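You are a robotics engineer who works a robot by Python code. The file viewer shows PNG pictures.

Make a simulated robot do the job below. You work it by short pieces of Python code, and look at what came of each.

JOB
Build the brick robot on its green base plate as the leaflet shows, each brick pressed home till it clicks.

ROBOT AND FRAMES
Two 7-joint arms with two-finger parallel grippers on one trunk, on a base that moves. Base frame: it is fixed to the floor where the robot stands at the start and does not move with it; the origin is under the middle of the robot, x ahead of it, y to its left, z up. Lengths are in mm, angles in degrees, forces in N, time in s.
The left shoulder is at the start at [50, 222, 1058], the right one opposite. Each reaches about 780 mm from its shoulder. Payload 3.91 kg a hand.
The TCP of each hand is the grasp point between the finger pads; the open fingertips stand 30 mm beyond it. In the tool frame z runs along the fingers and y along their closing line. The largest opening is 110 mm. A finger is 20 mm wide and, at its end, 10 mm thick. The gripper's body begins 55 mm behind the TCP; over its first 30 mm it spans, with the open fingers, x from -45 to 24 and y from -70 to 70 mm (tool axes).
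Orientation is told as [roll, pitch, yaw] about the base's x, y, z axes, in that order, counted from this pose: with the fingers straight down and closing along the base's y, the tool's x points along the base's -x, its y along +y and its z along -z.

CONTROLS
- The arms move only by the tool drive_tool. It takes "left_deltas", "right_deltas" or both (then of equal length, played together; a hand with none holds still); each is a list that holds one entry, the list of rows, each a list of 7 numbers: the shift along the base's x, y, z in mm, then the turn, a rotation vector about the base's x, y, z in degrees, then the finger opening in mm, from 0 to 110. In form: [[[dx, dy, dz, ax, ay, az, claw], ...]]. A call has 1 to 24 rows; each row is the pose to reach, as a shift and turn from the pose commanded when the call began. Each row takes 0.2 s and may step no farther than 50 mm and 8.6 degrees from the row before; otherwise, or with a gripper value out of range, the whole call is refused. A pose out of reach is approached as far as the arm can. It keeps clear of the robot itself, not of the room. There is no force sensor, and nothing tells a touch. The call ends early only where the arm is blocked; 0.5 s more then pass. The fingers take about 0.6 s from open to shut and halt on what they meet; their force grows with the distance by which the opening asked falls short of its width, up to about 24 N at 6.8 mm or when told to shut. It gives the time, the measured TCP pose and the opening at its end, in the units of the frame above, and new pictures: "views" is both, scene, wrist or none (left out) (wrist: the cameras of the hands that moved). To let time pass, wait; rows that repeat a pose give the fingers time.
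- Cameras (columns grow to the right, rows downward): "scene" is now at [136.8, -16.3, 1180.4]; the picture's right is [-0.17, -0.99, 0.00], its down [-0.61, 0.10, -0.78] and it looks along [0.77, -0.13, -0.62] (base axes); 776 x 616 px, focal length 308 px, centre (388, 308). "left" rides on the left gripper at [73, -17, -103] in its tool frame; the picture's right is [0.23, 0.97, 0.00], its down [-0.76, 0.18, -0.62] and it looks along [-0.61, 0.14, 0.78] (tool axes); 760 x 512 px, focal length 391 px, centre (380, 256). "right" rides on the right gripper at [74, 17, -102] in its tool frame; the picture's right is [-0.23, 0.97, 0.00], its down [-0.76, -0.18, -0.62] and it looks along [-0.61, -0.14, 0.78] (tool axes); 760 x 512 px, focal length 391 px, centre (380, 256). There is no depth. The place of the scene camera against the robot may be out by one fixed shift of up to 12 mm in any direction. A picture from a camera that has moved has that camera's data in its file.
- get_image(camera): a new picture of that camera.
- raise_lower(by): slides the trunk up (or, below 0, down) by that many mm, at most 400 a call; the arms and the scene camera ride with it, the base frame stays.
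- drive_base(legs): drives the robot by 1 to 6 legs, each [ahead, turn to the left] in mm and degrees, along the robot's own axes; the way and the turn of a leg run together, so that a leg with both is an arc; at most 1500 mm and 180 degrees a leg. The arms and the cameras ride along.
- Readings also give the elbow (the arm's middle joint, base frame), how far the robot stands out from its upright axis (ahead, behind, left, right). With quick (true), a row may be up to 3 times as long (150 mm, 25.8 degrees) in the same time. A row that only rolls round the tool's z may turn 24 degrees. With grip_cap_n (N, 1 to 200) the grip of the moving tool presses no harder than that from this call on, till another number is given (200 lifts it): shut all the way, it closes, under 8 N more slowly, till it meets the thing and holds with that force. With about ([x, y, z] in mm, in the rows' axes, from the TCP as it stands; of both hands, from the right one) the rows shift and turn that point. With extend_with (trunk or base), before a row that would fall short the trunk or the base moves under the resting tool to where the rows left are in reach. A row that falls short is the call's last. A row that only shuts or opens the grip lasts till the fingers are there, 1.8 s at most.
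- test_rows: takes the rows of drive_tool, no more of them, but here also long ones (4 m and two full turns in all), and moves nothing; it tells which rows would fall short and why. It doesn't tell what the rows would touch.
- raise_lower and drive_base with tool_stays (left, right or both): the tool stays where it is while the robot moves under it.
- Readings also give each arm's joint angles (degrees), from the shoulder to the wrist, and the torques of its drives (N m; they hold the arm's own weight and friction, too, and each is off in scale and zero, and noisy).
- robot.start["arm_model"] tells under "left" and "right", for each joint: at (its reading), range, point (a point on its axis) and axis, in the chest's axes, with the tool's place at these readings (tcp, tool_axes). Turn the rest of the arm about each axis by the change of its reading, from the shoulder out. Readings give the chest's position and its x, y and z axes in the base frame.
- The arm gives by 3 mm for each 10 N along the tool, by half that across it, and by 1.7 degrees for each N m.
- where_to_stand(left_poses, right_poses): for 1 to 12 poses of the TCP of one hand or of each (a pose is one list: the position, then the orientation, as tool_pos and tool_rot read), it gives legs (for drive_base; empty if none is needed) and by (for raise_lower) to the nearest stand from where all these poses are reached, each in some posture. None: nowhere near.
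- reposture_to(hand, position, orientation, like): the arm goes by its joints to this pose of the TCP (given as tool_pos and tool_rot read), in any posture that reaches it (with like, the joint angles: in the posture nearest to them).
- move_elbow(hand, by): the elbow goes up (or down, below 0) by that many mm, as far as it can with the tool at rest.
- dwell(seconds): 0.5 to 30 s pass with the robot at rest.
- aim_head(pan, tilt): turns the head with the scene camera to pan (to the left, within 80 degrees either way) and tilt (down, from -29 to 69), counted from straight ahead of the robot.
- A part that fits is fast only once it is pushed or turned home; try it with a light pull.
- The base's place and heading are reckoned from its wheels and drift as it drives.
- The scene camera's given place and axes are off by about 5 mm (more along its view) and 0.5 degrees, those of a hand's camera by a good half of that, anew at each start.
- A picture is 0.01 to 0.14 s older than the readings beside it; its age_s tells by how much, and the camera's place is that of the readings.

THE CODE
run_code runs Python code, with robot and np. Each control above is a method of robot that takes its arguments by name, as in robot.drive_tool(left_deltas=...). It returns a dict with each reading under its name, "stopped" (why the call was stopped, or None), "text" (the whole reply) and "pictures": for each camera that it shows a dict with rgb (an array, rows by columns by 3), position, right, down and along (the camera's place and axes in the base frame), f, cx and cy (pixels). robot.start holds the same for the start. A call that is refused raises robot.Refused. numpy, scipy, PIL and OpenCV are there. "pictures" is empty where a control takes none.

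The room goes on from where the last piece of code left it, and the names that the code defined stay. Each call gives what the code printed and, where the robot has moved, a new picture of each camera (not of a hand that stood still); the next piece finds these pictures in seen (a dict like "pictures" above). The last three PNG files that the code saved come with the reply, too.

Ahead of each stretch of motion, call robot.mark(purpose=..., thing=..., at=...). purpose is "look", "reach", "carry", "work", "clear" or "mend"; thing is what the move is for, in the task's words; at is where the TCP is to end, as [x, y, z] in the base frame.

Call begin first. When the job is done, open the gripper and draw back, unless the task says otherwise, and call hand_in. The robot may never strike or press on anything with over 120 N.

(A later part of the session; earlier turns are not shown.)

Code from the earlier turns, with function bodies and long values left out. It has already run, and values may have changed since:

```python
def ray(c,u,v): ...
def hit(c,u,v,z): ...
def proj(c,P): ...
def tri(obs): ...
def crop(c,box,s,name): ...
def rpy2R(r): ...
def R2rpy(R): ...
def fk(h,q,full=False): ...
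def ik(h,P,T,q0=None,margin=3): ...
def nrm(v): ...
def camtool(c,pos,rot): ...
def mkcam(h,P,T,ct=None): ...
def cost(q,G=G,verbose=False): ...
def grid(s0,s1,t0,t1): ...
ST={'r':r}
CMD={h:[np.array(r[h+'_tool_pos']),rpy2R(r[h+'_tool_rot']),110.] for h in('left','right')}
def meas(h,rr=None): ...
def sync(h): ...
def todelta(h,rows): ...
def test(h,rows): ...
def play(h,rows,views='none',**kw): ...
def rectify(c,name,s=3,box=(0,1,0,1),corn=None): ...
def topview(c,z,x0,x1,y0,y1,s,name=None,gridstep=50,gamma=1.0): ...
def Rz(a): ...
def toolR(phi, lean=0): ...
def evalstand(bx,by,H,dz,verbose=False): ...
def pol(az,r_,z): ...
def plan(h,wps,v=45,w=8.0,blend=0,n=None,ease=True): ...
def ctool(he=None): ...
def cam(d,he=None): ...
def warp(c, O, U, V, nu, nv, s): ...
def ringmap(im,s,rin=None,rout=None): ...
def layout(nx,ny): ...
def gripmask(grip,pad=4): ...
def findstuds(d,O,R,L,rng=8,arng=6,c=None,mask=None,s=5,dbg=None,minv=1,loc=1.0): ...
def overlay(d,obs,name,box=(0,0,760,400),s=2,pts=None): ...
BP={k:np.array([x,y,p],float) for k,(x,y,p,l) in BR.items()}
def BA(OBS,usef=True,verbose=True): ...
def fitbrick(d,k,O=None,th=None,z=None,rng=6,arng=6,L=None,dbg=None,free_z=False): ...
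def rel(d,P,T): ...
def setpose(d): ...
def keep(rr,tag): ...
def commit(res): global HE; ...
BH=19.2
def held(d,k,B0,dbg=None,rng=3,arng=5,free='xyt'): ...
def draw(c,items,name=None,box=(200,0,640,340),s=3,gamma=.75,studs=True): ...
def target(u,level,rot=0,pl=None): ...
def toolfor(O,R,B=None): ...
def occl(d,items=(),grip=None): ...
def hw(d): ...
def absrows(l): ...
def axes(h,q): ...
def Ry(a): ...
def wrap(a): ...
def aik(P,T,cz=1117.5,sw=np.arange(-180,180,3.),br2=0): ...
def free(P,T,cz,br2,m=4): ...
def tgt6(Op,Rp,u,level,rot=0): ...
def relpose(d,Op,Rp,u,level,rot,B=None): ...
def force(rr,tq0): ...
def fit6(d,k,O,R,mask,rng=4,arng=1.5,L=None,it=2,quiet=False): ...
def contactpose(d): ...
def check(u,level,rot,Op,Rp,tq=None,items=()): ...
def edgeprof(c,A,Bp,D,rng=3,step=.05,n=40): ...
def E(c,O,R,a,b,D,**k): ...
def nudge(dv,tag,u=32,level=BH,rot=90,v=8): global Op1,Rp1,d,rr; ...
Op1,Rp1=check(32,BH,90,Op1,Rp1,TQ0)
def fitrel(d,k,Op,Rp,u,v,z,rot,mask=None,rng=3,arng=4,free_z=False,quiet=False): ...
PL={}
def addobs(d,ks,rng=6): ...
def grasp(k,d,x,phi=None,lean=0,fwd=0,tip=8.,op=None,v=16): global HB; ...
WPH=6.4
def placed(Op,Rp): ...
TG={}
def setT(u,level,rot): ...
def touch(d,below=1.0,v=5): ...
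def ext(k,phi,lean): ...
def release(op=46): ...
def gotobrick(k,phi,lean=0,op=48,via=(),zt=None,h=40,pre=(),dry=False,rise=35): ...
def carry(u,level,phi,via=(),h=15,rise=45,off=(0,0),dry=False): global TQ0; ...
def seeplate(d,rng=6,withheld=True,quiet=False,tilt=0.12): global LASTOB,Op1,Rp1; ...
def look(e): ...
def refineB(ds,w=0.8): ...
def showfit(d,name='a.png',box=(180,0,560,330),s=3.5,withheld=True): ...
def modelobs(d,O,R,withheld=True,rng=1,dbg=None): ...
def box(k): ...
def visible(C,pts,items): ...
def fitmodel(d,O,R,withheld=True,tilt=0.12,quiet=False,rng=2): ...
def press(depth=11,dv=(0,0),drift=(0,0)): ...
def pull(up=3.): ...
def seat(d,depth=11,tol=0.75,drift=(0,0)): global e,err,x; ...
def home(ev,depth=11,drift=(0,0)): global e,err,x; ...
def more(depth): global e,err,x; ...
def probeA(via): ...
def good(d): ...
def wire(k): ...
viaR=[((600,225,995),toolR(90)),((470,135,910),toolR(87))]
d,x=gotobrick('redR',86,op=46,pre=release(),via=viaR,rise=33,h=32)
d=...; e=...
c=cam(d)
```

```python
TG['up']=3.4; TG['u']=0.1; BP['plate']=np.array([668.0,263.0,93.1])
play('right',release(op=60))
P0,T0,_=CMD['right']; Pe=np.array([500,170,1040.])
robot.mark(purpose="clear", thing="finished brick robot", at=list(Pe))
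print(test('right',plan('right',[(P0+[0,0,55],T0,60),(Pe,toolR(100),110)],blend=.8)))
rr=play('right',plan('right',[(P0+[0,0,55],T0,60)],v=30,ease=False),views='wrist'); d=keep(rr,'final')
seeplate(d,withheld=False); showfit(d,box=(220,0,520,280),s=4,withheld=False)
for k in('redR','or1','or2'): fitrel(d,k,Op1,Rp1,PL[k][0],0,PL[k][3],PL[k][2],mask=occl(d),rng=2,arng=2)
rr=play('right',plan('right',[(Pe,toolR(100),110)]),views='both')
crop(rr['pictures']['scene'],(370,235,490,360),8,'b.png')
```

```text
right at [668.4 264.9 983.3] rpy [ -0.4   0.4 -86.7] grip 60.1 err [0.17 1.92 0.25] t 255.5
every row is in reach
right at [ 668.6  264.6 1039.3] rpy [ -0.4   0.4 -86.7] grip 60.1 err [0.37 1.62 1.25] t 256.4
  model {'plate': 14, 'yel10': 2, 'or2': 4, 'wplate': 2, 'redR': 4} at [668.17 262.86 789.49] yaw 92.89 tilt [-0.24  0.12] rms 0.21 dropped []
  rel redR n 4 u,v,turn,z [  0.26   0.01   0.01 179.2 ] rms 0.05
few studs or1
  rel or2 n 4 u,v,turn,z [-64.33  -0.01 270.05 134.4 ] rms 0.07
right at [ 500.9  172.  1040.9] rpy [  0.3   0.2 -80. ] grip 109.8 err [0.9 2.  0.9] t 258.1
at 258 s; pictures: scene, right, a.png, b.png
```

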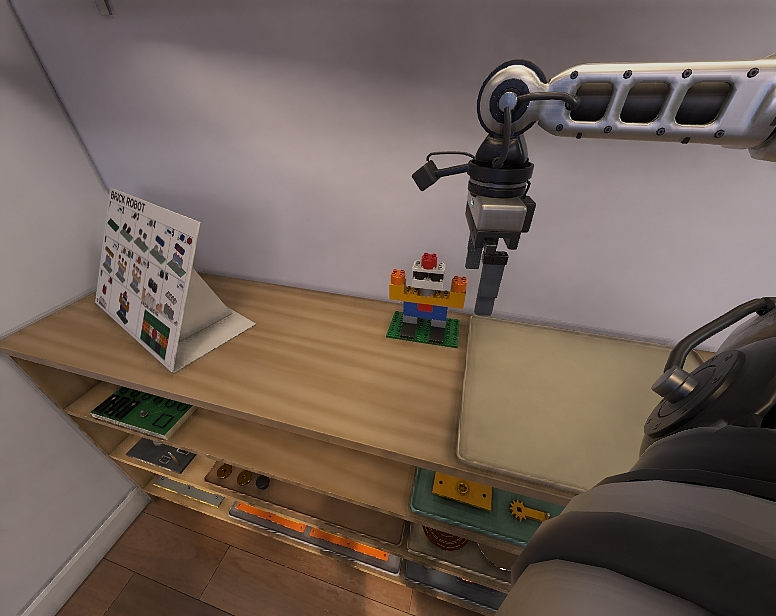

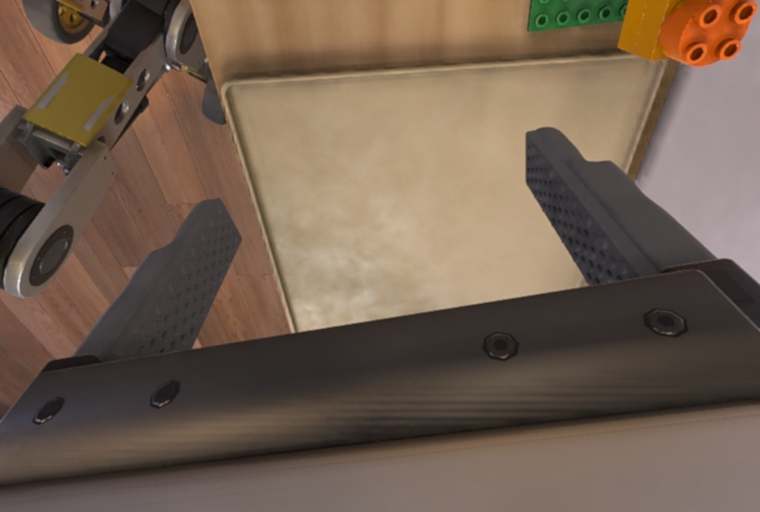

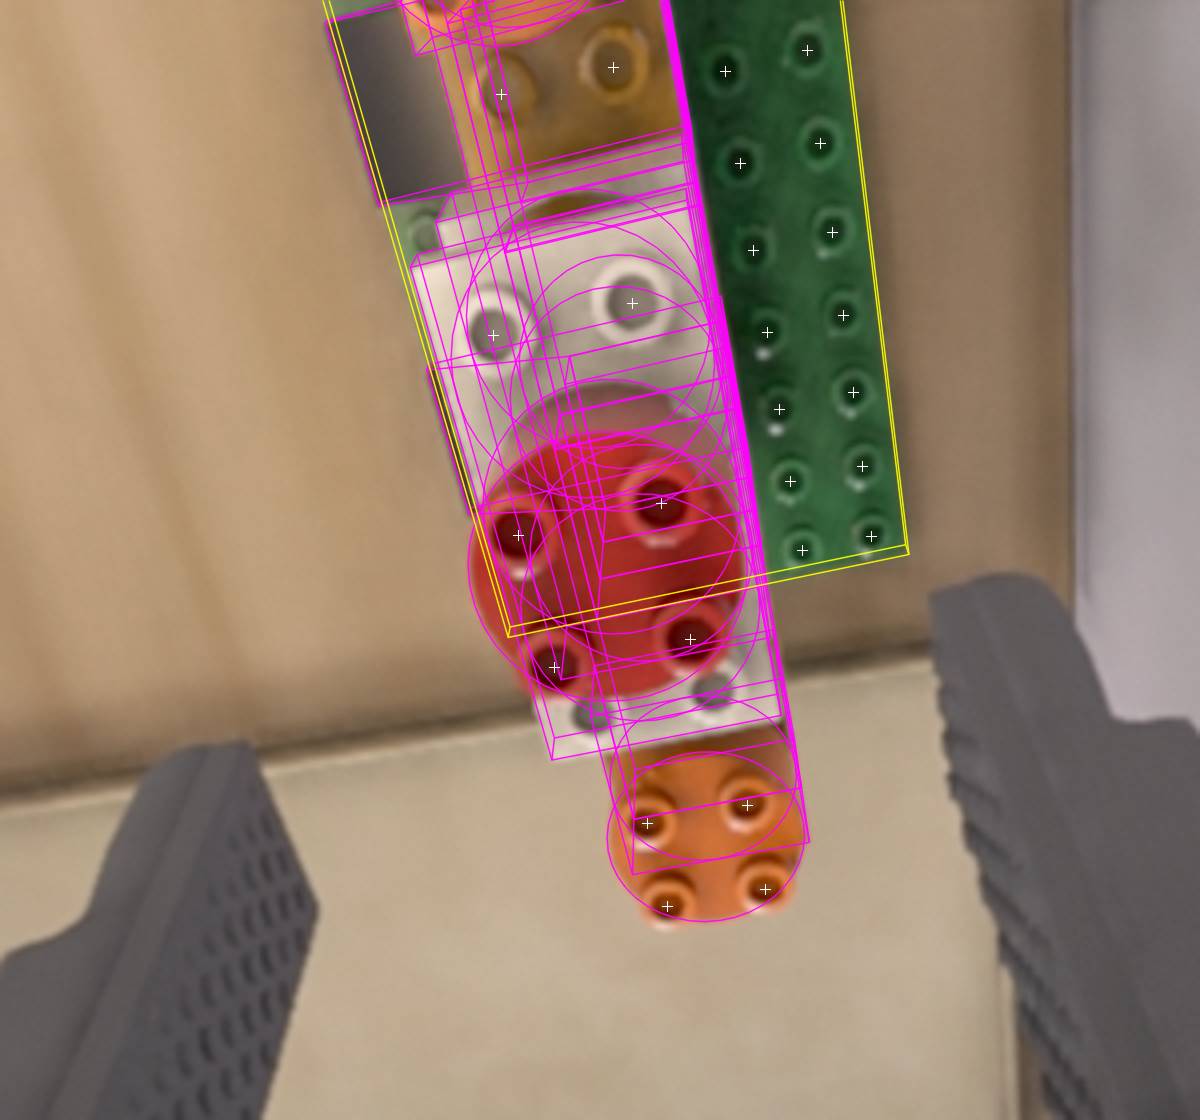

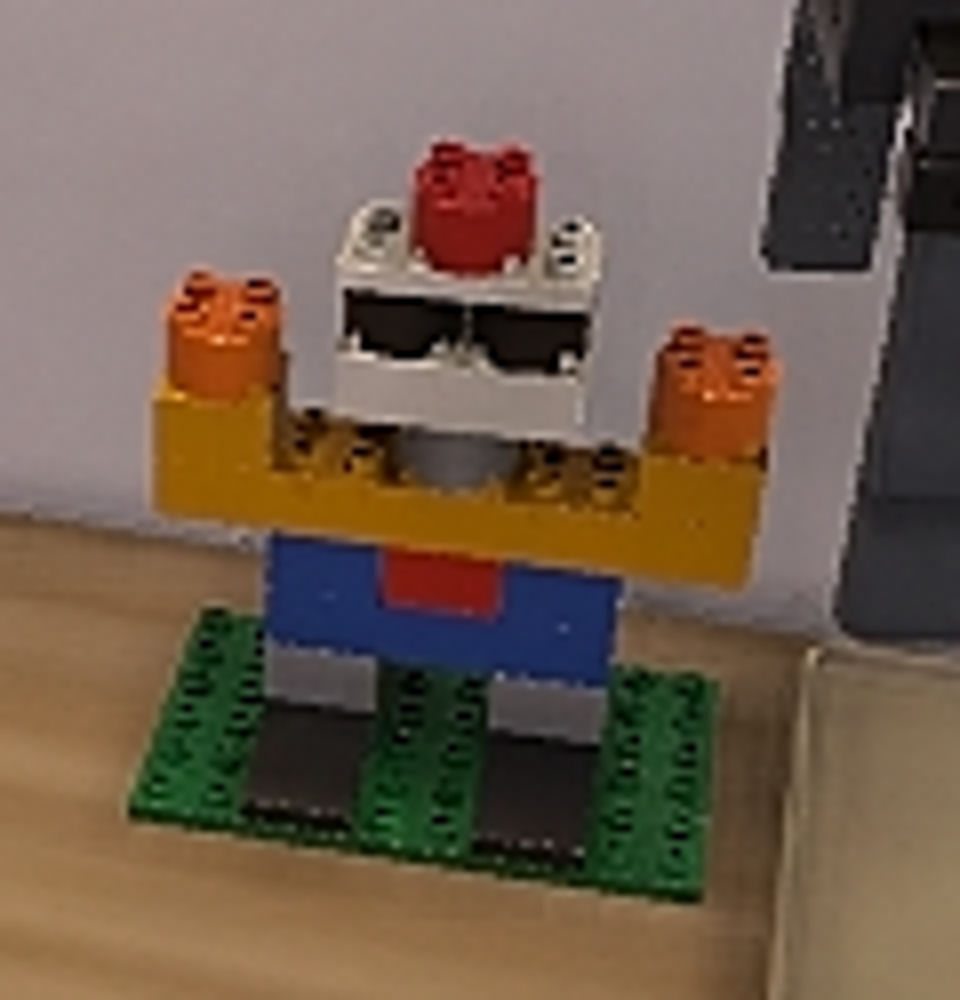

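Request:
hand_in()

```text
Handed in.
```

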